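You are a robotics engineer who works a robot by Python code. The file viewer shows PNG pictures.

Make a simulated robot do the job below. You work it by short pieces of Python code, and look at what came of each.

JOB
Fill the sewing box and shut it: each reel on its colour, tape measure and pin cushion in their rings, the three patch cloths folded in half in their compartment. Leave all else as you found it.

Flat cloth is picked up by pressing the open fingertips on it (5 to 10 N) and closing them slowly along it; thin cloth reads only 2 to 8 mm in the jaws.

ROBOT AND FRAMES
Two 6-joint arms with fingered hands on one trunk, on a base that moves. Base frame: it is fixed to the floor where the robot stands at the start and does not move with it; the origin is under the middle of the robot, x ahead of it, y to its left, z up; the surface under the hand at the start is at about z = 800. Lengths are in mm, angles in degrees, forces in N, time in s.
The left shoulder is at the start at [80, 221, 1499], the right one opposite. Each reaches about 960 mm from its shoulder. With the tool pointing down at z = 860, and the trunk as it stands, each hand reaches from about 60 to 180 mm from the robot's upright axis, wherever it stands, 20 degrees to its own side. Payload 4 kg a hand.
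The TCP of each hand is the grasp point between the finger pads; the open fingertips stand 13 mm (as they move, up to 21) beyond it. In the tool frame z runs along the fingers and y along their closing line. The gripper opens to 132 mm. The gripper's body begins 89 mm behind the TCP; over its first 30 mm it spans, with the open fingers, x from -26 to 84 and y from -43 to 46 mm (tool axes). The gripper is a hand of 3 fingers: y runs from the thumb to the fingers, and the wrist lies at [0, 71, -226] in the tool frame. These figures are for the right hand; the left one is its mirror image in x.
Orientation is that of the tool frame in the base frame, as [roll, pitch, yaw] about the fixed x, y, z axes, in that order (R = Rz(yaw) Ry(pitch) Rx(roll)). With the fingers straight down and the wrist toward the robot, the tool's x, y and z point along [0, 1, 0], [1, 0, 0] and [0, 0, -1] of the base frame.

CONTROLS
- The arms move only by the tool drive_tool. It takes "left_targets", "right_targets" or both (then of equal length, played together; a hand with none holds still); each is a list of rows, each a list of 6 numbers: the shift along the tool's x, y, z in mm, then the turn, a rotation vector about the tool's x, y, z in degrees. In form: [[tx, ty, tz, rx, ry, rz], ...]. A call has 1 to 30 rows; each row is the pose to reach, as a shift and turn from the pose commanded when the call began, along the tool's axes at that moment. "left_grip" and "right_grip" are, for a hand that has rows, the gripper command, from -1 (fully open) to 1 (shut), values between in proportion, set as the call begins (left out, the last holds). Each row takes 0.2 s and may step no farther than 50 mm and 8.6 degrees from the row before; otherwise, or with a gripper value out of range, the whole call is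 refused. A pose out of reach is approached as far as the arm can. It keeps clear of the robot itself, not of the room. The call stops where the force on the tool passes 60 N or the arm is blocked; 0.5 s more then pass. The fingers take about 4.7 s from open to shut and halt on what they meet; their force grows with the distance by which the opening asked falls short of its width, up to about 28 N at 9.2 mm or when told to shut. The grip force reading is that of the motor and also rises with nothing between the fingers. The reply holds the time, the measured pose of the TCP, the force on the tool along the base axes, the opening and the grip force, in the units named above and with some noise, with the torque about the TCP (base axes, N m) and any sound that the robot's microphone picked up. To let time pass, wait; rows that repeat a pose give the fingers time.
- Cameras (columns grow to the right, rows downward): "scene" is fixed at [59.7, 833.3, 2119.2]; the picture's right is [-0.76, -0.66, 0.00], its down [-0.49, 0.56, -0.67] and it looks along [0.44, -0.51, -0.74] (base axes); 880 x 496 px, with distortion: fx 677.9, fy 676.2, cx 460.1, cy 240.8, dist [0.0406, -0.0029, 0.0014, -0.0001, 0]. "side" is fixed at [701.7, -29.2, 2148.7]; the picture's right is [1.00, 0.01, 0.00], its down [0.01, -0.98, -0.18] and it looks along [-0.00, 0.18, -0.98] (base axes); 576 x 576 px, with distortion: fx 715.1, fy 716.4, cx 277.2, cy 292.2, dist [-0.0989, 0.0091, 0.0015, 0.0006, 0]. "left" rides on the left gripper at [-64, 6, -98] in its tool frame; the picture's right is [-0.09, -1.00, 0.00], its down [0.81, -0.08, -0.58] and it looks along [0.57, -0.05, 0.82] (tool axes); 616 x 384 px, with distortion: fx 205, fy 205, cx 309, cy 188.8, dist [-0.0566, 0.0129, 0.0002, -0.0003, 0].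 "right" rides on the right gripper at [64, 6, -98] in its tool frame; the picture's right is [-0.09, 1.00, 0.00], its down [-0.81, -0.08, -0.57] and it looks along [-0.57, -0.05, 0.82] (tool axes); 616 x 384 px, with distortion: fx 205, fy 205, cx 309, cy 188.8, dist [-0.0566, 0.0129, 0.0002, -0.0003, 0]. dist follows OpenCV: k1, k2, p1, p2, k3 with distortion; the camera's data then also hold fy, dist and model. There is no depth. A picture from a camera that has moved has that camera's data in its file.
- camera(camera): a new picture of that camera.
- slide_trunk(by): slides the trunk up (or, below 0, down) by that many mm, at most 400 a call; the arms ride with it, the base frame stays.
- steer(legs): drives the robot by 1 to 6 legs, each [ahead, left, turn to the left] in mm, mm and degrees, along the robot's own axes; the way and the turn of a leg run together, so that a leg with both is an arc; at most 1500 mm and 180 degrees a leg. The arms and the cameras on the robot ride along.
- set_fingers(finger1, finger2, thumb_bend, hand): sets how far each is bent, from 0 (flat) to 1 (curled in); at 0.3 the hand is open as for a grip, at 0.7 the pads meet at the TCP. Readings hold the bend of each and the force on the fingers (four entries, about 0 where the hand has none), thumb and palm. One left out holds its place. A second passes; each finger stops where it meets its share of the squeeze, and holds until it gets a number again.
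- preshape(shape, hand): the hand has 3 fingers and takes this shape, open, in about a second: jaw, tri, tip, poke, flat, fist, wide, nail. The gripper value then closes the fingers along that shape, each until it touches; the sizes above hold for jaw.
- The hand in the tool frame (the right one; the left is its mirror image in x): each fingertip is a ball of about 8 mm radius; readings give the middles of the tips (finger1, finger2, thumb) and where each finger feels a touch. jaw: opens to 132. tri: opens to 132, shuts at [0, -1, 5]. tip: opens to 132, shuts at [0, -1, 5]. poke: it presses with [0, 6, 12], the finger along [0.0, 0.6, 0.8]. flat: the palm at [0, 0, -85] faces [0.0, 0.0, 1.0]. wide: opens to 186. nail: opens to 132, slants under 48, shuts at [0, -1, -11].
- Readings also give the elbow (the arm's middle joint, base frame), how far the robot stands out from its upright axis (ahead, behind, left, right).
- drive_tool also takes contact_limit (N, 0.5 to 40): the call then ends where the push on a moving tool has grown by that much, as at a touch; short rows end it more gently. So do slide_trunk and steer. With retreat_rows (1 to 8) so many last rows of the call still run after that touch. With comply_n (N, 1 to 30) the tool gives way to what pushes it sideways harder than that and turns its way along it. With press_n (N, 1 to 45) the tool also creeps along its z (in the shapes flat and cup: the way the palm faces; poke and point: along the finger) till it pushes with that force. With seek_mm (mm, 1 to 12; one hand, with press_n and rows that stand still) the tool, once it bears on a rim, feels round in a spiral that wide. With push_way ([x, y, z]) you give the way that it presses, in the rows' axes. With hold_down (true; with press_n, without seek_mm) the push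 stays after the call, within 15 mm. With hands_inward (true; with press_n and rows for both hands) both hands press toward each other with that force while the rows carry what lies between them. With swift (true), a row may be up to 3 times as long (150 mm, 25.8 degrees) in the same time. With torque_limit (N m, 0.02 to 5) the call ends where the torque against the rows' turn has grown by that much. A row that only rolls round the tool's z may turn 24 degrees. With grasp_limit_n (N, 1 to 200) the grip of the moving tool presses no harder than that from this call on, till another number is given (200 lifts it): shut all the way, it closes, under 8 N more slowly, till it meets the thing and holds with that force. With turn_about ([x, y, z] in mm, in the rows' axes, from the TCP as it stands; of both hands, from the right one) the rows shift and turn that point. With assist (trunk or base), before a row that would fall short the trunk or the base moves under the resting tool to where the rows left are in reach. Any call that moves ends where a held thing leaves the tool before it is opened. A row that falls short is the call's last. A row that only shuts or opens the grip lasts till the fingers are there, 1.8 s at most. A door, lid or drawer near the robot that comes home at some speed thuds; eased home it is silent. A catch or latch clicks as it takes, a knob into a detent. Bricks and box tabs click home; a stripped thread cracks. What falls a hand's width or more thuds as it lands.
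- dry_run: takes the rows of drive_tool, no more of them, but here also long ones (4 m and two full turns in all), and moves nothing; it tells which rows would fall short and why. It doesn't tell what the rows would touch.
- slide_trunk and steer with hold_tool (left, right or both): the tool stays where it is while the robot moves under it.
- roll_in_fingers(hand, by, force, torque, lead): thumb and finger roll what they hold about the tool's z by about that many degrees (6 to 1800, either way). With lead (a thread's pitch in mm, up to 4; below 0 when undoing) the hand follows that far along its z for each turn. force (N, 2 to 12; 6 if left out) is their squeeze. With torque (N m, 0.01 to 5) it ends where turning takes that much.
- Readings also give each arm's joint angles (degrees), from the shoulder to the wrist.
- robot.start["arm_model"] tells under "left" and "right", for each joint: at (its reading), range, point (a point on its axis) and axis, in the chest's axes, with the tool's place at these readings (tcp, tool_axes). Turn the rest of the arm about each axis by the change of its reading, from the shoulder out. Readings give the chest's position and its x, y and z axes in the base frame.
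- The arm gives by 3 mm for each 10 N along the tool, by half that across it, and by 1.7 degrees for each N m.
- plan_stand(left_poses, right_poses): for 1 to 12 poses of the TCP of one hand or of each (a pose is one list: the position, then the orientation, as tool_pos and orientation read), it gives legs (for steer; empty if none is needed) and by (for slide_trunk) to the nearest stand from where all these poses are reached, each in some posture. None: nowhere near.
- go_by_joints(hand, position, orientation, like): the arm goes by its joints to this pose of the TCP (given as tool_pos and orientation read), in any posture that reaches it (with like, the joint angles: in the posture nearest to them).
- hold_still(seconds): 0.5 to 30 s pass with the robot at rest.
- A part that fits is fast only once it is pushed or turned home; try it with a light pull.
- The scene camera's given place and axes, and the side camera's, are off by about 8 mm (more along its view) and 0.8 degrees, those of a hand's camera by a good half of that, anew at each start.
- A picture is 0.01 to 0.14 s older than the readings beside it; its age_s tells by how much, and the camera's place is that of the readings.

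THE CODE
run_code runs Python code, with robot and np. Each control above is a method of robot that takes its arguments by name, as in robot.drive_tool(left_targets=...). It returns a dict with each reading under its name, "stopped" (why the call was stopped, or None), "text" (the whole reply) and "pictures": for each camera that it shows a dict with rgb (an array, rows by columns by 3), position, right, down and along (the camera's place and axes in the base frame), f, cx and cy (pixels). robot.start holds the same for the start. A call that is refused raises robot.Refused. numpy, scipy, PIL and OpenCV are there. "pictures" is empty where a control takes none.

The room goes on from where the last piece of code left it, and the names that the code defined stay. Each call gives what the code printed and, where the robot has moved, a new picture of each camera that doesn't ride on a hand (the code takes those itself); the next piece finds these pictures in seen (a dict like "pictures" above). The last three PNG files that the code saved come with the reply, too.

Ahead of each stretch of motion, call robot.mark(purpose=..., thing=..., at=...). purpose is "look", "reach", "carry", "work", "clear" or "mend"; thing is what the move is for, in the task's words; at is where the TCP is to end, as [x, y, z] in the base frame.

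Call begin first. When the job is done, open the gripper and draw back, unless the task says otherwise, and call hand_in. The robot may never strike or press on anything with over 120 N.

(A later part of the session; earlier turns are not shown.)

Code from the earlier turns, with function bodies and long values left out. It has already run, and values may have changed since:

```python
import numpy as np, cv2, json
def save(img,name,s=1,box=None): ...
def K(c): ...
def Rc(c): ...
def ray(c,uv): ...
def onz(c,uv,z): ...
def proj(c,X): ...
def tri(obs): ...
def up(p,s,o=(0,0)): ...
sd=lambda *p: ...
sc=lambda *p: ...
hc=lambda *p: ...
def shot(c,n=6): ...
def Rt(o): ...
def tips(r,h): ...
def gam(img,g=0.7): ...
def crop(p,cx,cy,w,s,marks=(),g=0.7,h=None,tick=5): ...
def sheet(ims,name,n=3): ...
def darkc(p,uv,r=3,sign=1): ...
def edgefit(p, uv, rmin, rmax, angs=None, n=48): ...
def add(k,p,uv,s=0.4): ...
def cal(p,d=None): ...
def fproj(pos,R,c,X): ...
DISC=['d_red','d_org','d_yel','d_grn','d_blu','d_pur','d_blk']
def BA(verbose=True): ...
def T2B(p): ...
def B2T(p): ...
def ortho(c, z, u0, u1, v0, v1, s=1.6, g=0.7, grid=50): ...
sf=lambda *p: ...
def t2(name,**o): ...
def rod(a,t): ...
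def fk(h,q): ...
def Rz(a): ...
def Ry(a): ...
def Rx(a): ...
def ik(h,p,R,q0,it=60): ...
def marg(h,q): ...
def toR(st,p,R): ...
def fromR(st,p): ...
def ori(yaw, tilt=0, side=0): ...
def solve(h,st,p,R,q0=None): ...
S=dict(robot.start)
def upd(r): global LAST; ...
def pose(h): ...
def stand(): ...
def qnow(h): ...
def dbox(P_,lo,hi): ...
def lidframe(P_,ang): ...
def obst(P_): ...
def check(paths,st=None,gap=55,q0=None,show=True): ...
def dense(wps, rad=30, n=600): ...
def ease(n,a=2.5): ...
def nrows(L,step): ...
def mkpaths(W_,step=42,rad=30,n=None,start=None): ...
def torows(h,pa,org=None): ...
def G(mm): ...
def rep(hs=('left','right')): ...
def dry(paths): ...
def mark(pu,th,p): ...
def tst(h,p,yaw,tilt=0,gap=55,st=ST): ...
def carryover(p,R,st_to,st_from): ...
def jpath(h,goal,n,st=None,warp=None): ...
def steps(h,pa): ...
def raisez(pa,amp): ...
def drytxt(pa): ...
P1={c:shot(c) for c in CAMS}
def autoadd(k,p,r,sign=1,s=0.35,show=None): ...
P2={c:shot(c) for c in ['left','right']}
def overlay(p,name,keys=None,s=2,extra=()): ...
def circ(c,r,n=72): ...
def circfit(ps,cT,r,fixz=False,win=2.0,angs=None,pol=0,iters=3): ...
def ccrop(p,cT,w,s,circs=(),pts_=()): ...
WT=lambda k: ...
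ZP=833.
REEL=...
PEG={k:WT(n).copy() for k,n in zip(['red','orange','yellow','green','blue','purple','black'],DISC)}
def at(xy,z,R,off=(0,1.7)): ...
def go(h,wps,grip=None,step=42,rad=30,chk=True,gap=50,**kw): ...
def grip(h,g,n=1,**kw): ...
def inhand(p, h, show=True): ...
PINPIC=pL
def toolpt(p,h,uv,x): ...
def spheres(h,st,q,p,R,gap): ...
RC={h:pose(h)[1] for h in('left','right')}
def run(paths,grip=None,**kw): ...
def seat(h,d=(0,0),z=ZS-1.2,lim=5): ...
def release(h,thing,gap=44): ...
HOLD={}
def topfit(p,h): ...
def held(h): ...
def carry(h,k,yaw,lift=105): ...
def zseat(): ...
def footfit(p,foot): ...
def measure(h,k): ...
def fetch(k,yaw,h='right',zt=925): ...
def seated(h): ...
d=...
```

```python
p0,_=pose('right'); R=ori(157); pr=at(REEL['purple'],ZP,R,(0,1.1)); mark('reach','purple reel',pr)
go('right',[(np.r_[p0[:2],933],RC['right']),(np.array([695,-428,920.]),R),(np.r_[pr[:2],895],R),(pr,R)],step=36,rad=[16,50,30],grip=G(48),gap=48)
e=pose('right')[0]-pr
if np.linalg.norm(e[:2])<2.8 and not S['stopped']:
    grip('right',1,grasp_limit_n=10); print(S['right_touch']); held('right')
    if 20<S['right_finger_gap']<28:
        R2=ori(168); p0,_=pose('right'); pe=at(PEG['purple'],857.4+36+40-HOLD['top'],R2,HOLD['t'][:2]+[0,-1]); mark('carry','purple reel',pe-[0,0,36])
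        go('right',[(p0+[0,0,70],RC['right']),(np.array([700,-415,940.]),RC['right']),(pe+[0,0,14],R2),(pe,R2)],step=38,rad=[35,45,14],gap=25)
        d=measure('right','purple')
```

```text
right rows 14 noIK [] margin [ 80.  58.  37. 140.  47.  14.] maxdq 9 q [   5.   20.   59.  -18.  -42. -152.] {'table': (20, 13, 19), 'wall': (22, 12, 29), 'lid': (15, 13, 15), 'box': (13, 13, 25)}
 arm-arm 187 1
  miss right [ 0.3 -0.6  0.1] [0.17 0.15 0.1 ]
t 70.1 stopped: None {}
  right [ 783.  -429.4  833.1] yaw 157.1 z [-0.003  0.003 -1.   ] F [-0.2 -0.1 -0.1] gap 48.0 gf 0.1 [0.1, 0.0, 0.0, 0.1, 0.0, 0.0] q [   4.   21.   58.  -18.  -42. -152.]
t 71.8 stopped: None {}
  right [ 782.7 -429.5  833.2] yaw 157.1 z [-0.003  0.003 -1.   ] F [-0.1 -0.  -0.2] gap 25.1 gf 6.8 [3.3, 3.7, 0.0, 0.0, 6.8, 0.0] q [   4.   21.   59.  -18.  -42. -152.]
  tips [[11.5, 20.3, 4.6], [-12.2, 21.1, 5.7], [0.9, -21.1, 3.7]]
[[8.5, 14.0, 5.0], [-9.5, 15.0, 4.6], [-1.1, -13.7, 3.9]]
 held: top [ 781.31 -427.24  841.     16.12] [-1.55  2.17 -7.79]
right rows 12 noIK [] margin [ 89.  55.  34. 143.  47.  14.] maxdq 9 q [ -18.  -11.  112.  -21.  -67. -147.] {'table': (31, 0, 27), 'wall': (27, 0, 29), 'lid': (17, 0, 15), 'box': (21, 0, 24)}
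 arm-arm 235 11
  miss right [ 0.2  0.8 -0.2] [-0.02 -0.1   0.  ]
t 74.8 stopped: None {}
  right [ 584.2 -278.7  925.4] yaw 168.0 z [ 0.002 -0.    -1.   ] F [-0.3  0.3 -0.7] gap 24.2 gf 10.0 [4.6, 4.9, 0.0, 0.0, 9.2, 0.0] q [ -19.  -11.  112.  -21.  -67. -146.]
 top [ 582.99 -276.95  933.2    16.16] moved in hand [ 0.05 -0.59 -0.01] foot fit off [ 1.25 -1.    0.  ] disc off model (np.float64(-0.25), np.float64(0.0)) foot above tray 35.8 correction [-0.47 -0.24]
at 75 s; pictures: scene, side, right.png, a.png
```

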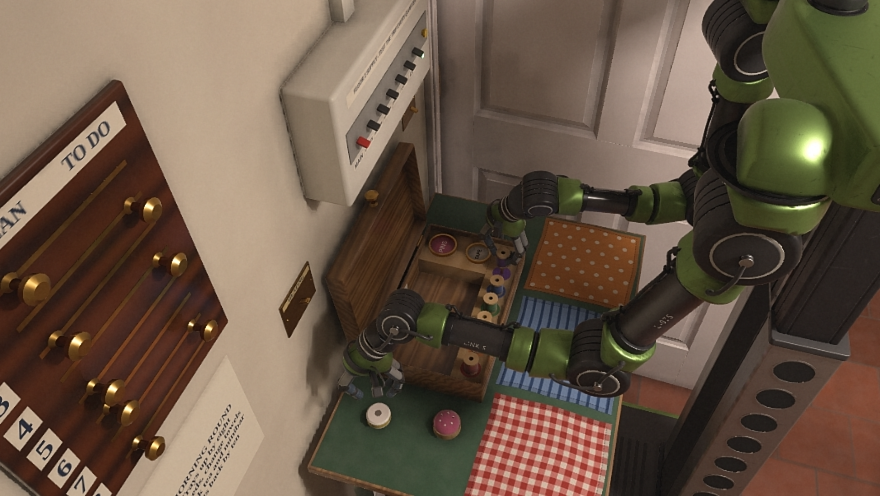

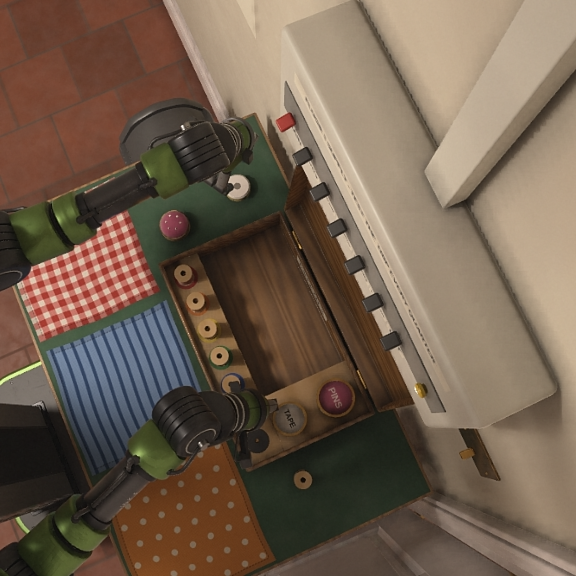

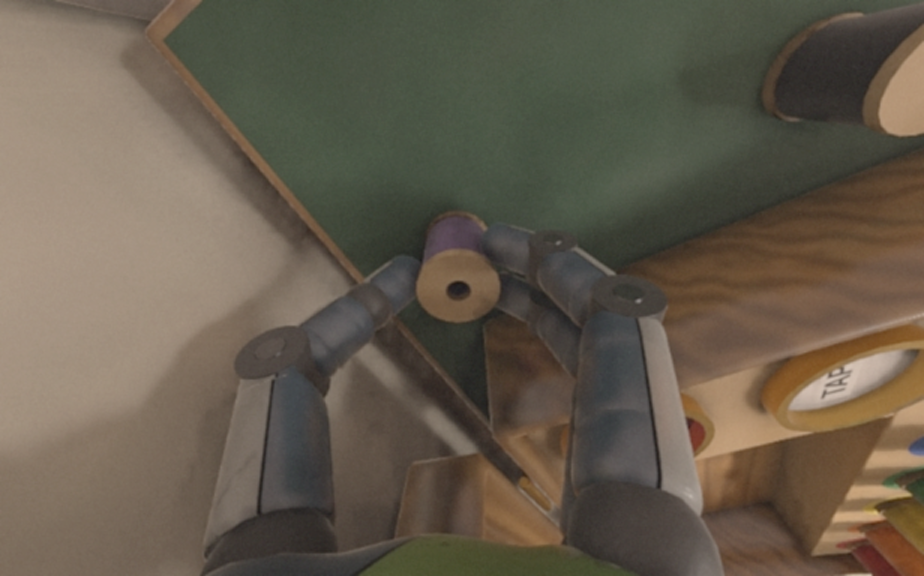

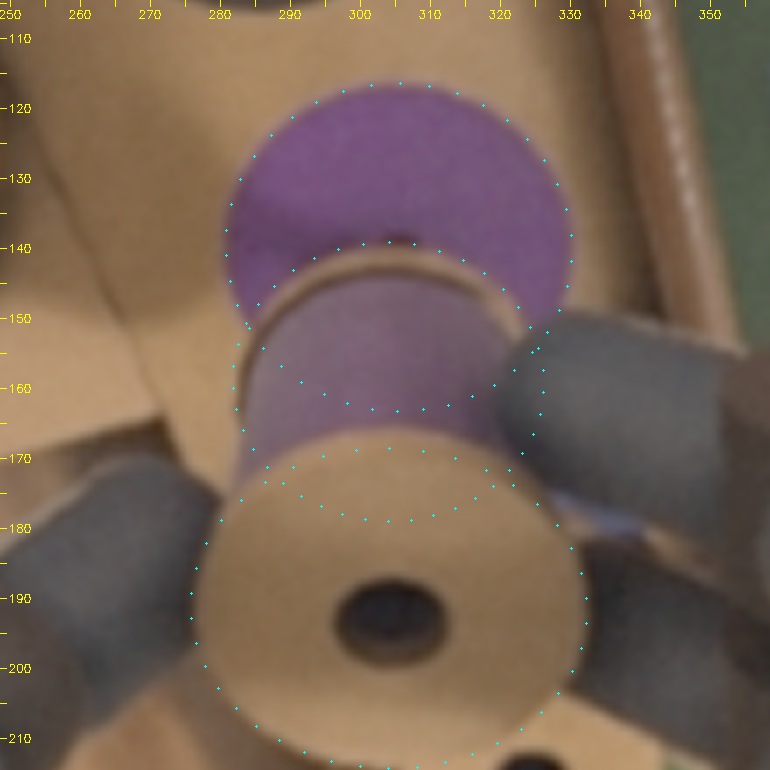

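```python
seat('right',d+[0,-.2],z=zseat())
if seated('right'):
    release('right','purple reel')
    if fetch('black',154):
        HOLD['t0']=HOLD['t'].copy(); carry('right','black',160); d=measure('right','black')
```

```text
miss right [ 0.1 -0.7  0.5] [ 0.18 -0.11 -0.  ]
t 77.5 stopped: None {}
  right [ 583.8 -279.9  888.9] yaw 168.0 z [ 0.002  0.003 -1.   ] F [ 0.  -0.4  1.8] gap 24.2 gf 10.0 [4.9, 5.0, 0.1, 0.0, 9.4, 0.0] q [ -19.  -11.  106.  -22.  -61. -144.]
seated True
t 78.7 stopped: None {}
  right [ 583.7 -280.1  888. ] yaw 168.0 z [ 0.002  0.001 -1.   ] F [-0.  -0.1  0.5] gap 43.1 gf 0.0 [0.0, 0.0, 0.0, 0.0, 0.0, 0.1] q [ -19.  -11.  106.  -22.  -61. -144.]
  tips [[12.3, 30.1, 5.2], [-11.9, 30.2, 4.4], [0.6, -31.1, 3.9]]
right rows 9 noIK [] margin [ 89.  55.  35. 142.  48.  17.] maxdq 6 q [   6.   -5.   91.  -17.  -49. -152.] {'table': (20, 8, 19), 'box': (11, 8, 25)}
 arm-arm 237 0
  miss right [ 0.1 -0.2  0. ] [-0.22 -0.    0.  ]
t 81.1 stopped: None {}
  right [ 630.1 -429.4  833. ] yaw 154.0 z [ 0.    -0.004 -1.   ] F [-0.  -0.3  0.5] gap 49.0 gf 0.1 [0.0, 0.0, 0.1, 0.1, 0.1, 0.0] q [   5.   -5.   90.  -18.  -49. -152.]
t 82.8 stopped: None {}
  right [ 630.2 -428.9  832.9] yaw 154.0 z [ 0.001 -0.002 -1.   ] F [-0.1 -0.3  0.4] gap 24.5 gf 10.3 [4.9, 4.4, 0.0, 0.0, 9.0, 0.0] q [   5.   -5.   90.  -18.  -49. -152.]
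  tips [[12.2, 20.5, 5.1], [-11.9, 19.1, 4.2], [0.1, -19.4, 3.3]]
[[8.7, 15.3, 5.3], [-8.3, 14.2, 5.3], [-1.4, -14.0, 4.1]]
 held: top [ 628.55 -427.66  841.     16.4 ] [-0.42  2.02 -8.1 ]
right rows 8 noIK [] margin [ 97.  54.  32. 143.  47.  16.] maxdq 6 q [ -10.  -12.  113.  -21.  -66. -147.] {'table': (32, 0, 23), 'box': (19, 0, 24)}
 arm-arm 279 7
  miss right [ 0.  -0.6  0.5] [-0.09  0.03  0.  ]
t 84.9 stopped: None {}
  right [ 584.9 -333.4  925.8] yaw 160.0 z [-0.001 -0.002 -1.   ] F [ 0.1 -0.  -0.1] gap 24.8 gf 10.0 [4.9, 4.4, 0.0, 0.0, 9.0, 0.0] q [ -11.  -12.  113.  -21.  -67. -147.]
 top [ 583.11 -332.28  933.9    16.34] moved in hand [-0.01  0.06  0.  ] foot fit off [ 0.25 -0.25  0.  ] disc off model (np.float64(0.0), np.float64(0.0)) foot above tray 36.5 correction [-0.15  0.7 ]
at 85 s; pictures: scene, side, right.png, a.png
```

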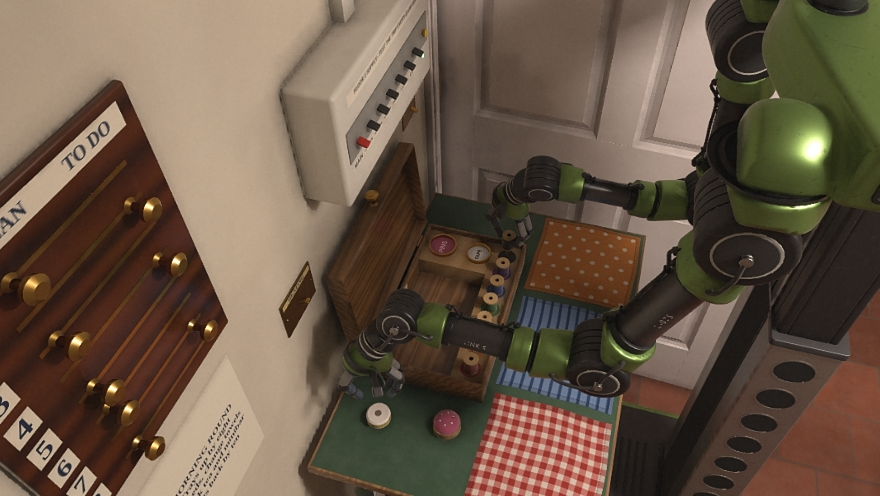

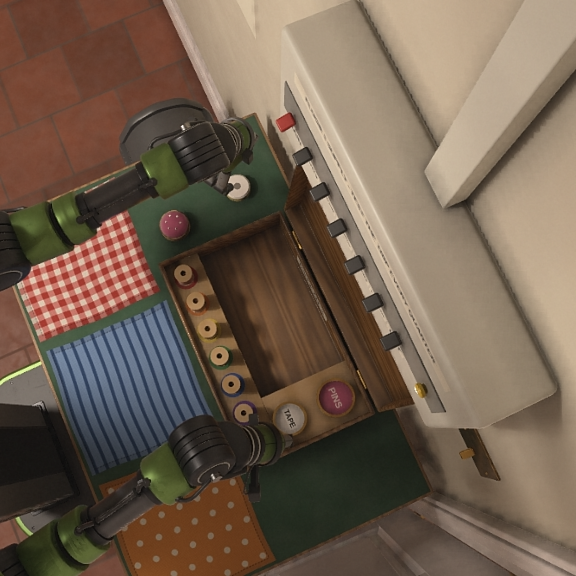

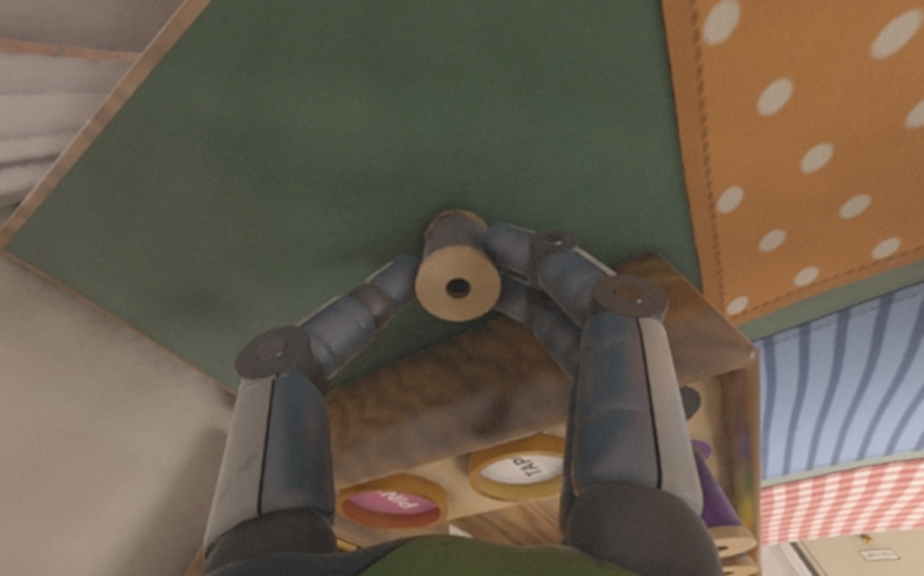

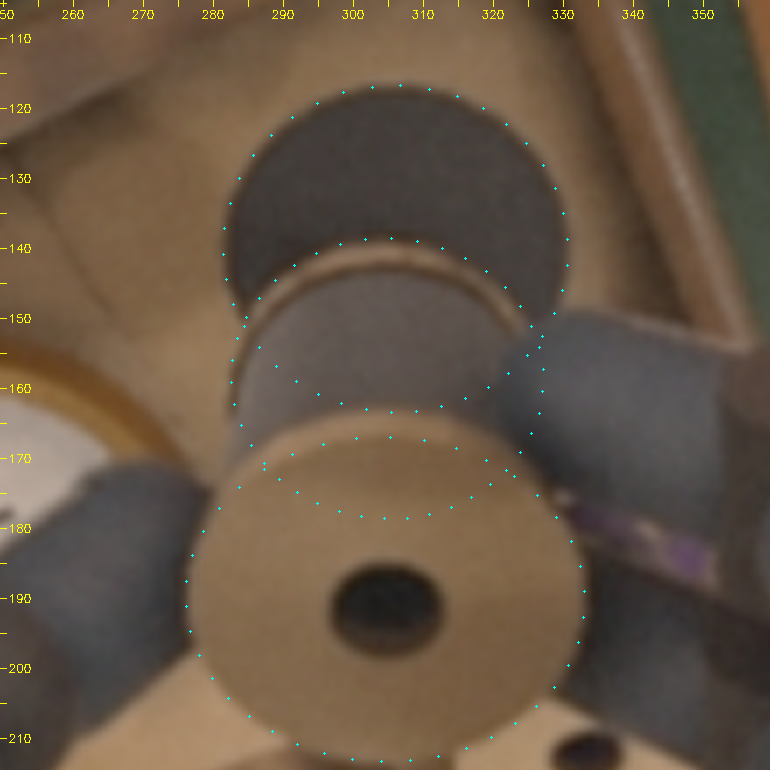

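```python
pRing=shot('right',4)
seat('right',d+[0,-.1],z=zseat())
if seated('right'): release('right','black reel')
pRing2=shot('right',4); pT=shot('left',4)
for nm,c,ri in[('TAPE',(653,-320.5,866),27),('PINS',(743,-320.5,866),31)]:
    print(nm,'inner',circfit([P1['side'],P1['scene']],c,ri,False,2),'outer',circfit([P1['side'],P1['scene']],c,ri+4,False,2))
print('tape',circfit([pT],(743.5,126.5,820),25,True),circfit([pT,PINPIC,P2['left']],(743.5,126.5,820),25))
print('cushion',circfit([P1['side'],P1['left'],PINPIC,P1['scene']],(600,106,818),27.5,False,2.5))
save(gam(pT['rgb']),'left.png',2); save(gam(pRing['rgb']),'right.png',2)
```

```text
miss right [0.6 0.5 0. ] [0.06 0.08 0.1 ]
t 87.0 stopped: None {}
  right [ 585.4 -332.3  888.1] yaw 160.1 z [-0.002  0.001 -1.   ] F [-0.3 -0.3  1.1] gap 24.8 gf 10.5 [5.2, 4.5, 0.1, 0.1, 9.3, 0.1] q [ -11.  -12.  107.  -22.  -61. -144.]
seated True
t 88.3 stopped: None {}
  right [ 584.9 -332.6  887.5] yaw 160.1 z [ 0. -0. -1.] F [-0.1 -0.3 -0.1] gap 42.5 gf 0.0 [0.0, 0.1, 0.0, 0.1, 0.0, 0.0] q [ -11.  -12.  107.  -22.  -61. -144.]
  tips [[11.5, 29.5, 5.0], [-11.8, 30.2, 3.9], [-0.3, -30.6, 4.3]]
TAPE inner (array([ 652.2 , -319.77,  866.31,   25.91]), 0.3, 114) outer (array([ 651.92, -319.6 ,  866.69,   30.55]), 0.24, 117)
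PINS inner (array([ 742.04, -320.08,  866.04,   30.09]), 0.25, 120) outer (array([ 742.04, -320.11,  865.95,   34.53]), 0.23, 120)
tape (array([743.69, 126.75, 820.  ,  25.34]), 0.26, 60) (array([743.6 , 126.63, 820.1 ,  25.45]), 0.37, 158)
cushion (array([601.74, 106.12, 819.8 ,  28.68]), 0.67, 178)
at 88 s; pictures: scene, side, left.png, right.png
```

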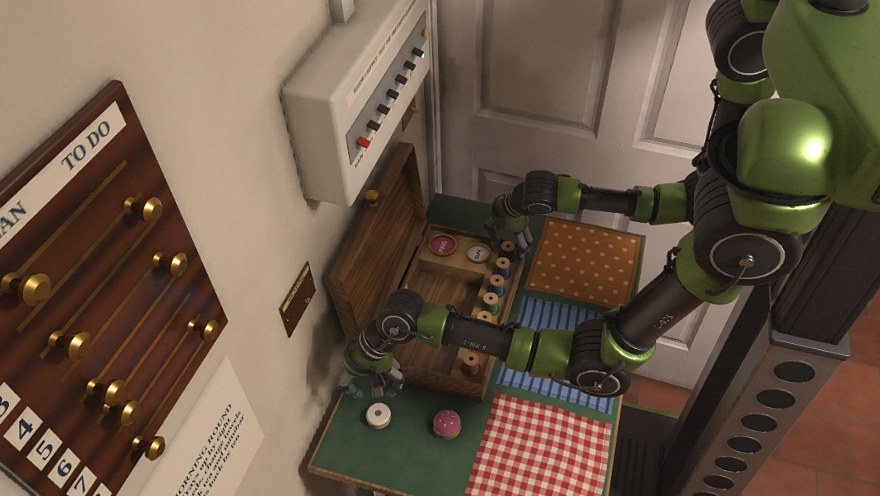

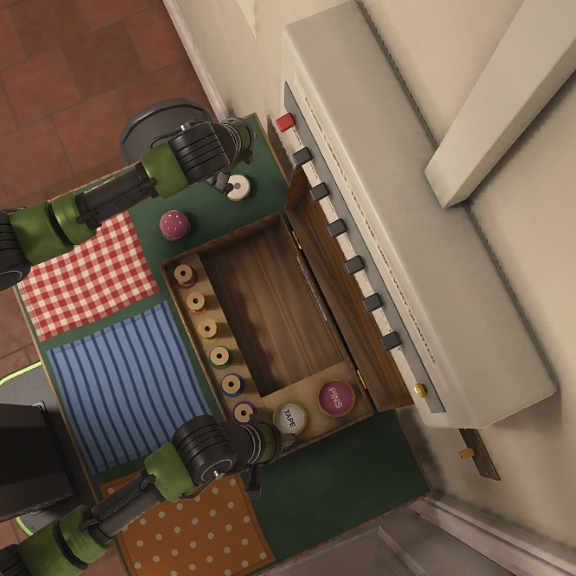

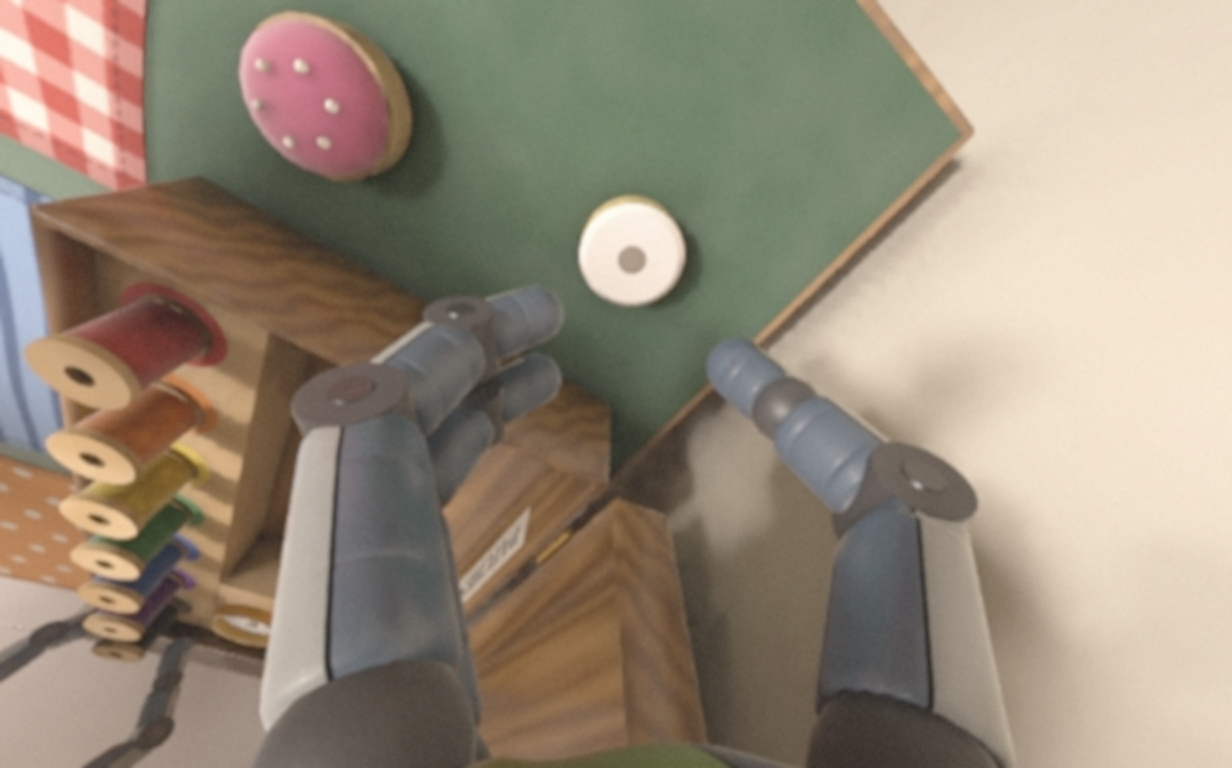

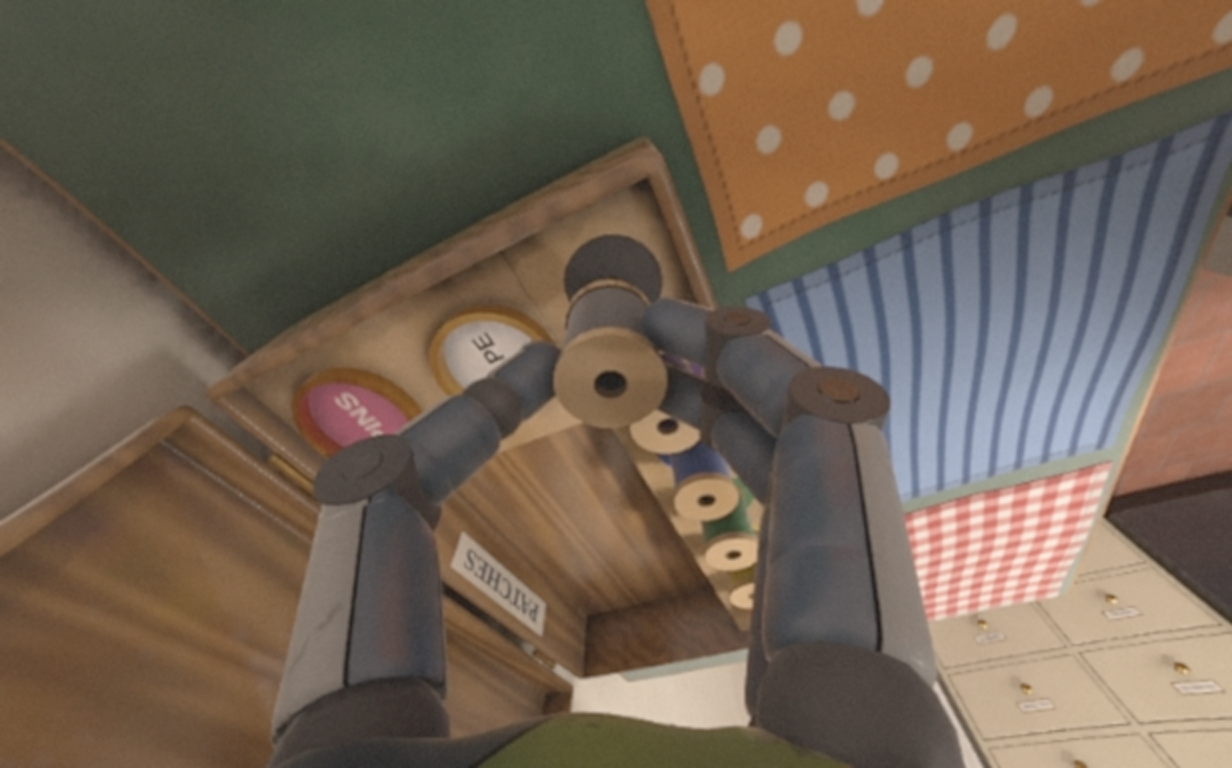

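```python
st=stand(); print(st)
for u0,dz in[(st[0],30),(st[0],45),(180,60)]:
    s_=(u0,st[1],st[2],dz); print('--',s_)
    for h,dv in[('left',97),('right',-97)]:
        for p,t in[((403,-143+dv,812),0),((403,-416+dv,812),0),((403,130+dv,812),0),((420,-143+dv,1025),30),((420,-416+dv,1025),30),((750,-119+dv,1025),35),((770,-119+dv,920),28),((676,-119+dv,828),6)]:
            q,ok=solve(h,s_,p,ori(0,t)); sp=spheres(h,s_,q,np.array(p,float),ori(0,t),4); o={k:round((d-sp[:,3]).min()) for k,d in obst(sp[:,:3]).items()}
            print(h,p,t,ok,q.round(),marg(h,q).min().round(),{k:v for k,v in o.items() if v<45 and k!='table'})
```

```text
(np.float64(141.75603630026362), np.float64(-145.0119863060924), 0.6000000000000014, np.float64(0.0))
-- (np.float64(141.75603630026362), np.float64(-145.0119863060924), 0.6000000000000014, 30)
left (403, -46, 812) 0 True [ -26.  -12.   89.   18. -113.   27.] 2.0 {}
left (403, -319, 812) 0 True [-58.  19.  51.  33. -94.  53.] 21.0 {}
left (403, 227, 812) 0 True [  30.  -10.   87.  -21. -111.  -32.] 4.0 {}
left (420, -46, 1025) 30 True [ -40.  -28.  137.    7. -117.   42.] -2.0 {}
left (420, -319, 1025) 30 True [ -70.    8.  104.   10. -115.   74.] -0.0 {}
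left (750, -22, 1025) 35 True [ -13.   15.   94.    1. -114.   13.] 1.0 {}
left (770, -22, 920) 28 True [ -12.   22.   67.    2. -101.   11.] 14.0 {'lid': 32, 'box': 41}
left (676, -22, 828) 6 True [ -12.   27.   43.    6. -103.   11.] 12.0 {'lid': 44, 'box': 3}
right (403, -240, 812) 0 True [ -26.  -13.   89.   18. -112.   28.] 3.0 {}
right (403, -513, 812) 0 True [  31.  -11.   88.  -21. -111.  -32.] 4.0 {}
right (403, 33, 812) 0 True [-57.  19.  51.  33. -94.  53.] 21.0 {}
right (420, -240, 1025) 30 True [ -40.  -28.  137.    7. -116.   44.] -1.0 {}
right (420, -513, 1025) 30 True [  46.  -26.  136.   -8. -117.  -49.] -2.0 {}
right (750, -216, 1025) 35 True [ -18.   16.   92.    2. -113.   19.] 2.0 {}
right (770, -216, 920) 28 True [ -16.   23.   65.    3. -100.   17.] 15.0 {'lid': 36, 'box': 41}
right (676, -216, 828) 6 True [ -16.   29.   39.    9. -101.   16.] 14.0 {'box': 3}
-- (np.float64(141.75603630026362), np.float64(-145.0119863060924), 0.6000000000000014, 45)
left (403, -46, 812) 0 True [ -26.  -11.   85.   17. -110.   26.] 5.0 {}
left (403, -319, 812) 0 True [-58.  21.  45.  33. -91.  51.] 24.0 {}
left (403, 227, 812) 0 True [  30.   -9.   83.  -20. -109.  -31.] 6.0 {}
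left (420, -46, 1025) 30 True [ -40.  -29.  135.    7. -114.   42.] 1.0 {}
left (420, -319, 1025) 30 True [ -70.    8.  102.   10. -113.   73.] 2.0 {}
left (750, -22, 1025) 35 True [ -13.   15.   92.    1. -111.   12.] 4.0 {}
left (770, -22, 920) 28 True [-12.  22.  64.   2. -98.  11.] 17.0 {'lid': 32, 'box': 41}
left (676, -22, 828) 6 True [-12.  29.  36.   6. -99.  10.] 16.0 {'lid': 44, 'box': 3}
right (403, -240, 812) 0 True [ -26.  -12.   86.   18. -110.   27.] 5.0 {}
right (403, -513, 812) 0 True [  31.  -10.   84.  -20. -109.  -31.] 6.0 {}
right (403, 33, 812) 0 True [-57.  21.  46.  33. -91.  51.] 24.0 {}
right (420, -240, 1025) 30 True [ -40.  -29.  135.    7. -114.   43.] 1.0 {}
right (420, -513, 1025) 30 True [  46.  -26.  133.   -8. -114.  -48.] 1.0 {}
right (750, -216, 1025) 35 True [ -18.   16.   90.    2. -111.   19.] 4.0 {}
right (770, -216, 920) 28 True [-16.  24.  62.   3. -97.  17.] 18.0 {'lid': 36, 'box': 41}
right (676, -216, 828) 6 True [-16.  32.  31.   9. -96.  15.] 19.0 {'box': 3}
-- (180, np.float64(-145.0119863060924), 0.6000000000000014, 60)
left (403, -46, 812) 0 True [ -30.  -15.   86.   19. -106.   29.] 9.0 {}
left (403, -319, 812) 0 True [-62.  19.  46.  34. -88.  53.] 27.0 {}
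left (403, 227, 812) 0 True [  34.  -13.   84.  -22. -104.  -34.] 11.0 {}
left (420, -46, 1025) 30 True [ -49.  -34.  135.    8. -108.   50.] 7.0 {}
left (420, -319, 1025) 30 True [ -75.    5.  102.   10. -110.   78.] 5.0 {}
left (750, -22, 1025) 35 True [ -14.    8.   97.    1. -111.   14.] 4.0 {}
left (770, -22, 920) 28 True [-12.  16.  71.   2. -99.  12.] 16.0 {'lid': 32, 'box': 41}
left (676, -22, 828) 6 True [ -13.   22.   46.    7. -101.   11.] 14.0 {'lid': 44, 'box': 3}
right (403, -240, 812) 0 True [ -30.  -16.   86.   20. -105.   30.] 10.0 {}
right (403, -513, 812) 0 True [  36.  -14.   85.  -22. -104.  -34.] 11.0 {}
right (403, 33, 812) 0 True [-61.  19.  46.  35. -87.  53.] 28.0 {}
right (420, -240, 1025) 30 True [ -49.  -34.  135.    8. -107.   52.] 8.0 {}
right (420, -513, 1025) 30 True [  55.  -31.  134.   -9. -108.  -57.] 7.0 {}
right (750, -216, 1025) 35 True [ -19.   10.   95.    2. -110.   20.] 5.0 {}
right (770, -216, 920) 28 True [-17.  17.  69.   4. -98.  18.] 17.0 {'lid': 36, 'box': 41}
right (676, -216, 828) 6 True [-17.  24.  43.  10. -99.  17.] 16.0 {'box': 3}
at 88 s; pictures: none, as the robot has not moved
```

```python
def yt(y,t,s=0): return ori(y,t,s)
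p0,_=pose('right'); RL=ori(-150); pt=at((743.6,126.7),821.8,RL,(0,1.0))
wr=[(p0+[0,0,42],RC['right']),(np.array([520,-420,925.]),ori(105,6)),(np.array([450,-490,900.]),ori(50,18)),(np.array([403,-513,880.]),ori(0,22))]
pa={'right':mkpaths({'right':wr},44,[18,60,60])['right']}
n=len(pa['right']); pl=mkpaths({'left':[(pt,RL)]},n=9)['left']; pa['left']=[(pose('left')[0],RC['left'])]*(n-9)+pl
check(pa,gap=56); print(steps('right',pa['right']),n); t=drytxt(pa); print(t)
if 'would fall short' not in t:
    mark('reach','tape measure',pt)
    run(pa,grip={'left':G(68),'right':G(46)})
    pT2=shot('left',4); print(circfit([pT2],(743.6,126.7,820),25.2,True)); save(gam(pT2['rgb']),'left.png',1.5)
```

```text
right rows 24 noIK [] margin [ 64.  40.  27. 125.  10.  25.] maxdq 7 q [  43.  -25.  117.  -13. -105.  -45.] {'table': (54, 23, 27), 'box': (19, 0, 19)}
left rows 24 noIK [] margin [106.  79.  62. 139.  53.  24.] maxdq 3 q [   1.   15.   64.  -25.  -46. -140.] {'table': (9, 23, 19), 'box': (42, 22, 21)}
 arm-arm 277 0
(np.float64(24.9), np.float64(7.7)) 24
right hand would fall short: row 16, 17, 18, 19, 20, 21, 22, 23, 24 (row 16: the arm would meet the robot's body; short by 5.0 mm and 3.0 degrees; the last pose is in reach with the trunk moved by 50.0 mm; with assist the robot looks for a place from which the rows are in reach)
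left fingertips at the last pose, as now bent (base frame): [[599.0, 407.0, 817.0], [618.0, 393.0, 816.0], [644.0, 449.0, 818.0]]
right fingertips at the last pose, as now bent (base frame): [[600.0, -278.0, 887.0], [610.0, -299.0, 887.0], [553.0, -312.0, 865.0]]
at 88 s; pictures: scene, side
```

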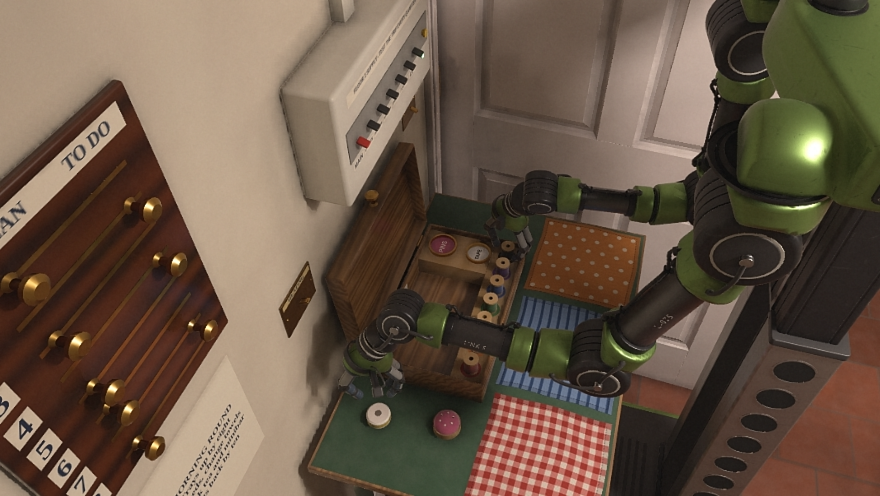

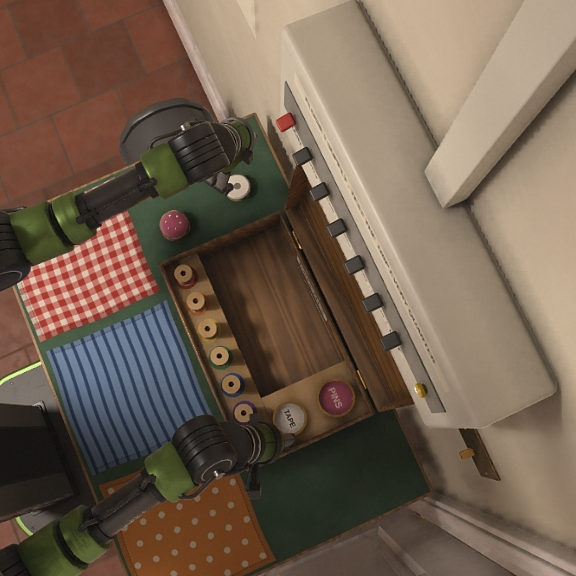

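```python
q=qnow('right')
for i,(p,R) in enumerate(pa['right']):
    q,_=solve('right',stand(),p,R,q)
    if i in(12,13,14,15,16,23): print(i+1,p.round(),q.round(),fk('right',q)[2][2].round())
def emul(WP,du=0,dz=0,dv=0,lead=True):
    # dry run of waypoints as if the robot stood du further ahead, dv further left, dz higher
    L={'left':[(np.array([640,150,930.]),ori(-100,10)),(np.array([580,100,930.]),ori(-50,25)),(np.array([560,50,920.]),ori(0,30))],
       'right':[(np.array([585,-332,935.]),ori(105,8)),(np.array([570,-332,930.]),ori(50,25)),(np.array([560,-330,920.]),ori(0,30))]}
    pa={h:(L[h] if lead else [])+[(np.array(p,float)-[du,dv,dz],R) for p,R in w] for h,w in WP.items()}
    t=drytxt(pa); return '\n'.join(l for l in t.split('\n') if 'fingertips' not in l)
def clothwp(vc,sep=97):
    seq=[((420,vc,870),15),((403,vc,812),0),((415,vc,860),12),((440,vc,920),25),((480,vc*.8-119*.2,1000),38),((560,vc*.5-119*.5,1025),40),((750,-119,1025),38),((770,-119,920),28),((720,-119,865),16),((676,-119,828),6)]
    return {h:[(np.array(p)+[0,s*sep,0],ori(0,t)) for p,t in seq] for h,s in[('left',1),('right',-1)]}
for du,dz in[(0,45),(-40,30)]:
    for vc in(-416,-143,130):
        print('== du',du,'dz',dz,'vc',vc); print(emul(clothwp(vc),du,dz))
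```

```text
13 [ 483. -457.  912.] [  8. -24. 119. -37. -89. -81.] [ -34. -205. 1140.]
14 [ 474. -466.  909.] [ 11. -24. 120. -35. -90. -77.] [ -38. -198. 1142.]
15 [ 464. -476.  905.] [ 15. -25. 120. -34. -91. -72.] [ -42. -189. 1144.]
16 [ 455. -484.  902.] [ 18. -26. 120. -32. -92. -68.] [ -44. -181. 1145.]
17 [ 447. -491.  899.] [ 21. -26. 120. -30. -93. -64.] [ -42. -173. 1146.]
24 [ 403. -513.  880.] [  43.  -25.  117.  -13. -105.  -45.] [ -11. -135. 1143.]
== du 0 dz 45 vc -416
right hand would fall short: row 8, 9, 10 (row 8: the arm would meet the robot's body; short by 83.0 mm and 13.0 degrees; another posture of the arm reaches the last pose; with assist the robot looks for a place from which the rows are in reach)
== du 0 dz 45 vc -143
every row is in reach
== du 0 dz 45 vc 130
left hand would fall short: row 8, 9 (row 8: the arm would meet the robot's body; short by 64.0 mm and 10.0 degrees; another posture of the arm reaches the last pose; with assist the robot looks for a place from which the rows are in reach)
== du -40 dz 30 vc -416
left hand would fall short: row 13 (row 13: the arm is stretched; short by 6.0 mm and 1.0 degrees; the last pose is in reach with the trunk moved by -50.0 mm; with assist the robot looks for a place from which the rows are in reach)
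right hand would fall short: row 13 (row 13: the arm is stretched; short by 24.0 mm and 4.0 degrees; the last pose is in reach with the trunk moved by -50.0 mm; with assist the robot looks for a place from which the rows are in reach)
== du -40 dz 30 vc -143
left hand would fall short: row 13 (row 13: the arm is stretched; short by 6.0 mm and 1.0 degrees; the last pose is in reach with the trunk moved by -50.0 mm; with assist the robot looks for a place from which the rows are in reach)
right hand would fall short: row 13 (row 13: the arm is stretched; short by 24.0 mm and 4.0 degrees; the last pose is in reach with the trunk moved by -50.0 mm; with assist the robot looks for a place from which the rows are in reach)
== du -40 dz 30 vc 130
left hand would fall short: row 13 (row 13: the arm is stretched; short by 6.0 mm and 1.0 degrees; the last pose is in reach with the trunk moved by -50.0 mm; with assist the robot looks for a place from which the rows are in reach)
right hand would fall short: row 13 (row 13: the arm is stretched; short by 24.0 mm and 4.0 degrees; the last pose is in reach with the trunk moved by -50.0 mm; with assist the robot looks for a place from which the rows are in reach)
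at 88 s; pictures: scene, side
```

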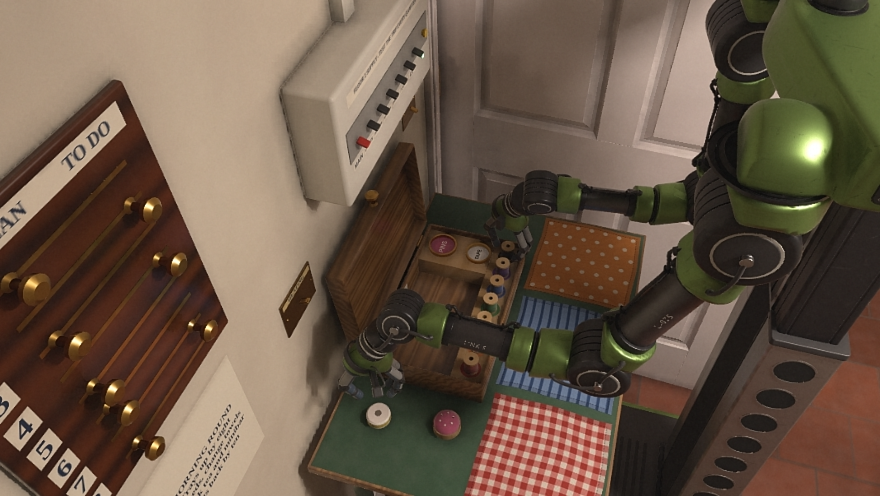

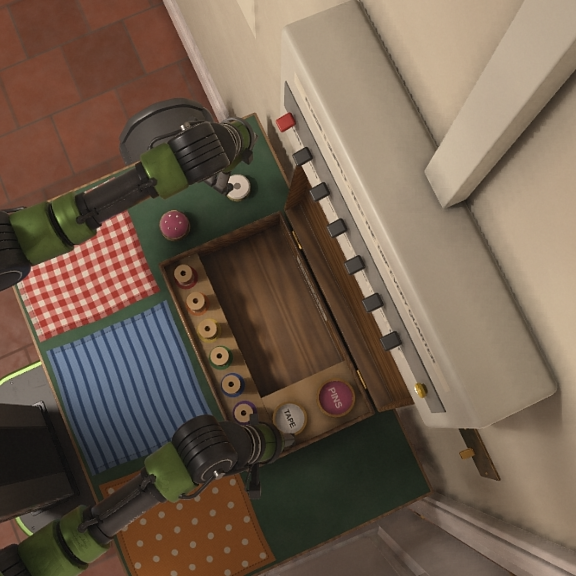

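```python
p0,_=pose('right')
wr=[(p0+[0,0,42],RC['right']),(np.array([555,-385,925.]),ori(105,5)),(np.array([520,-430,905.]),ori(50,17)),(np.array([485,-455,885.]),ori(0,22))]
pa={'right':mkpaths({'right':wr},44,[18,60,60])['right']}
n=len(pa['right']); pl=mkpaths({'left':[(pt,RL)]},n=9)['left']; pa['left']=[(pose('left')[0],RC['left'])]*(n-9)+pl
qe=check(pa,gap=56); print(steps('right',pa['right']),n); t=drytxt(pa); print(t)
for p in[(652,-320,878),(742,-320,880)]:
    qL,_=solve('left',stand(),p,ori(-185)); check({'left':[(np.array(p,float),ori(-185))],'right':[wr[-1]]},gap=55,q0={'left':qL,'right':qe['right']})
if 'would fall short' not in t:
    mark('reach','tape measure',pt)
    run(pa,grip={'left':G(68),'right':G(46)})
    pT2=shot('left',4); print(circfit([pT2],(743.6,126.7,820),25.2,True)); save(gam(pT2['rgb']),'left.png',1.5)
```

```text
right rows 24 noIK [] margin [ 86.  47.  33. 124.   4.  26.] maxdq 8 q [  21.  -19.  113.   -7. -111.  -22.] {'table': (59, 23, 27), 'box': (19, 0, 19)}
left rows 24 noIK [] margin [106.  79.  62. 139.  53.  24.] maxdq 3 q [   1.   15.   64.  -25.  -46. -140.] {'table': (9, 23, 19), 'box': (42, 22, 21)}
 arm-arm 276 2
(np.float64(24.8), np.float64(7.7)) 24
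every row is in reach
left fingertips at the last pose, as now bent (base frame): [[599.0, 407.0, 817.0], [618.0, 393.0, 816.0], [644.0, 449.0, 818.0]]
right fingertips at the last pose, as now bent (base frame): [[650.0, -191.0, 892.0], [661.0, -213.0, 892.0], [604.0, -225.0, 870.0]]
left rows 1 noIK [] margin [ 59.  92.  56. 133.  59.  45.] maxdq 0 q [ -48.   26.   58.  -31.  -56. -127.] {'box': (8, 0, 19)}
right rows 1 noIK [] margin [ 86.  47.  34. 157.   4. 150.] maxdq 0 q [  21.  -19.  113.   -7. -111.  -22.] {'table': (59, 0, 27)}
 arm-arm 44 0
left rows 1 noIK [] margin [ 66.  80.  25. 130.  73.  48.] maxdq 0 q [ -41.   44.   27.  -34.  -42. -124.] {'wall': (57, 0, 29), 'lid': (9, 0, 28), 'box': (4, 0, 27)}
right rows 1 noIK [] margin [ 86.  47.  34. 157.   4. 150.] maxdq 0 q [  21.  -19.  113.   -7. -111.  -22.] {'table': (59, 0, 27)}
 arm-arm 113 0
  miss right [-0.3  0.6  0.1] [-0.  -0.2 -0.1]
  miss left [0.5 0.  0.3] [ 0.05 -0.09 -0.1 ]
t 93.6 stopped: None {}
  right [ 484.7 -454.4  885.1] yaw -0.1 z [ 0.378 -0.001 -0.926] F [ 0.3 -1.8  3.5] gap 45.0 gf 0.0 [0.1, 0.0, 0.0, 0.1, 0.0, 0.0] q [  20.  -19.  114.   -6. -111.  -21.]
  left [745.  127.2 822.1] yaw -150.1 z [ 0.002  0.001 -1.   ] F [1.  0.3 0. ] gap 67.6 gf 0.0 [0.0, 0.1, 0.1, 0.1, 0.1, 0.1] q [   2.   15.   65.  -25.  -46. -140.]
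(array([743.83, 126.58, 820.  ,  25.28]), 0.25, 59)
at 94 s; pictures: scene, side, left.png
```

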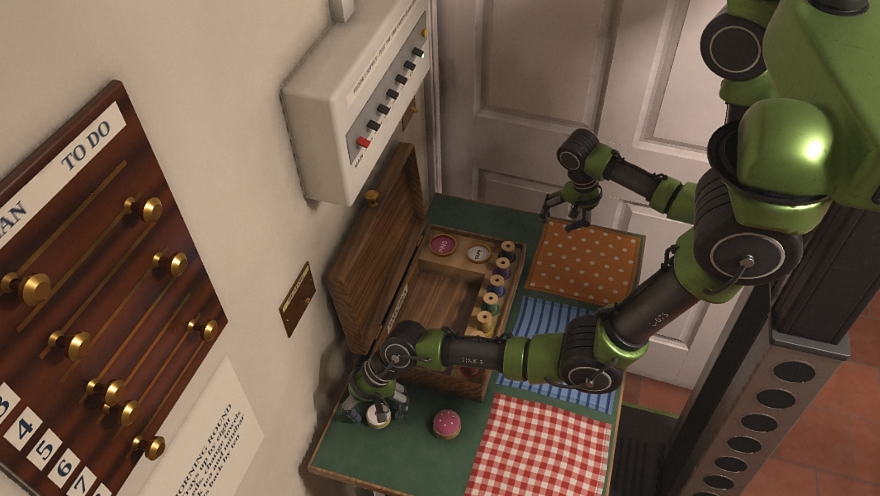

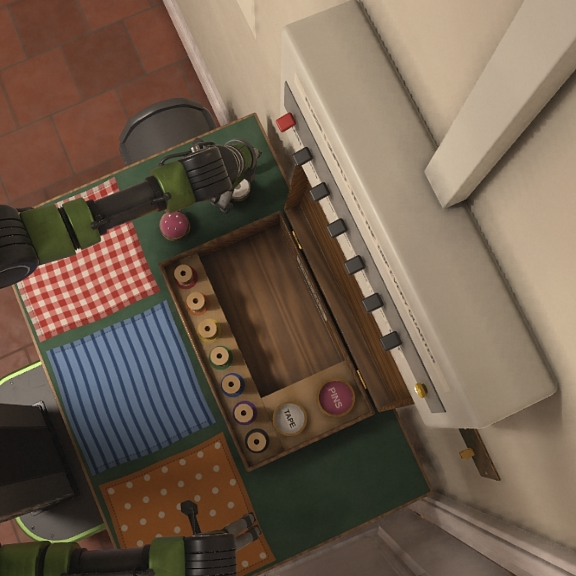

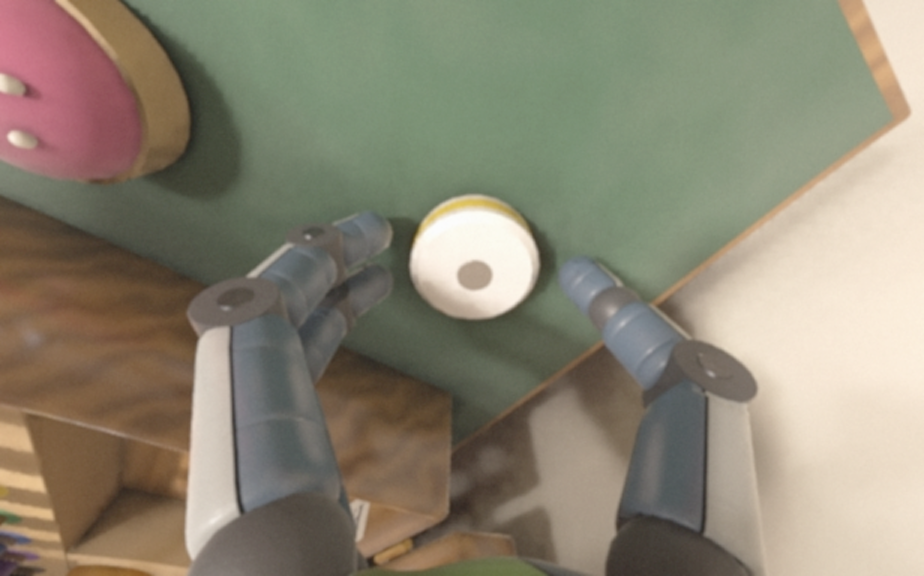

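```python
p0,_=pose('left')
run({'left':[(p0+[-.3,0,-2],RC['left'])]*1},grip={'left':1},grasp_limit_n=10)
if S['left_finger_force']<5: grip('left',1,grasp_limit_n=10)
print(S['left_fingertips'],S.get('left_touch'))
def discheld(h,r,dz):
    p=shot(h,4); tp,R=pose(h); g=tp+R@np.array([0,1.,0]); c,e,n=circfit([p],(g[0],g[1],tp[2]+dz),r,True,2.5); c,e,n=circfit([p],c[:3],r,True,1.2)
    t=R.T@(c[:3]-tp); print(' held',c,e,t.round(2)); return p,c,t
dzT=820-pose('left')[0][2]; p,c,tT=discheld('left',25.2,dzT)
RING={'tape':np.array([652.1,-319.8,866.3]),'pins':np.array([742.05,-320.1,866.1])}
if 38<S['left_finger_gap']<52 and S['left_finger_force']>5:
    R=ori(-185); p0,_=pose('left'); pe=at(RING['tape'],857.4+9+12+19-dzT,R,tT[:2]); mark('carry','tape measure',pe-[0,0,18])
    go('left',[(np.array([730,126,912.]),RC['left']),(np.array([690,0,915.]),ori(-165)),(np.r_[pe[:2],915],R),(pe,R)],rad=[35,60,16],gap=48)
    p,c,t=discheld('left',25.2,dzT); pHov=p
    sheet([ccrop(p,RING['tape'],150,6,[(RING['tape'],26.3),(RING['tape'],30.5),(c[:3],25.2)])],'a.png',1); overlay(p,'left.png',DISC)
```

```text
miss left [-0.1 -0.4 -0.4] [-0.01  0.03 -0.07]
t 94.4 stopped: None {}
  left [744.6 126.8 819.7] yaw -150.1 z [ 0.  0. -1.] F [0.5 0.6 0.4] gap 49.6 gf 0.2 [0.1, 0.0, 0.0, 0.0, 0.0, 0.2] q [   2.   15.   64.  -25.  -45. -140.]
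t 95.3 stopped: None {}
  left [744.6 126.8 819.5] yaw -150.1 z [ 0.  0. -1.] F [0.1 0.9 0.1] gap 43.4 gf 10.4 [4.4, 4.5, 0.1, 0.0, 9.0, 0.1] q [   2.   15.   64.  -25.  -45. -140.]
  tips [[-11.6, 29.9, 5.1], [11.5, 30.5, 4.6], [-0.3, -30.2, 4.7]]
[[-11.6, 29.9, 5.1], [11.5, 30.5, 4.6], [-0.3, -30.2, 4.7]] [[-9.4, 24.8, 5.5], [9.8, 23.5, 5.1], [1.1, -22.6, 4.1]]
 held [743.59 125.76 820.    25.41] 0.22 [ 0.43  1.41 -0.5 ]
left rows 16 noIK [] margin [ 59.  71.  54. 134.  50.  24.] maxdq 8 q [ -48.   25.   62.  -30.  -59. -129.] {'table': (19, 0, 23), 'lid': (47, 5, 29), 'box': (27, 15, 19)}
 arm-arm 39 15
  miss left [-0.1  0.5 -1.9] [ 0.29 -0.13 -0.  ]
t 99.7 stopped: None {}
  left [ 653.5 -319.   895. ] yaw 175.0 z [ 0.002  0.005 -1.   ] F [ 0.   0.  -0.3] gap 43.4 gf 9.9 [4.6, 4.5, 0.0, 0.0, 9.1, 0.1] q [ -47.   25.   63.  -30.  -59. -129.]
 held [ 652.25 -319.79  895.5    25.51] 0.23 [ 0.84  1.15 -0.51]
at 100 s; pictures: scene, side, a.png, left.png
```

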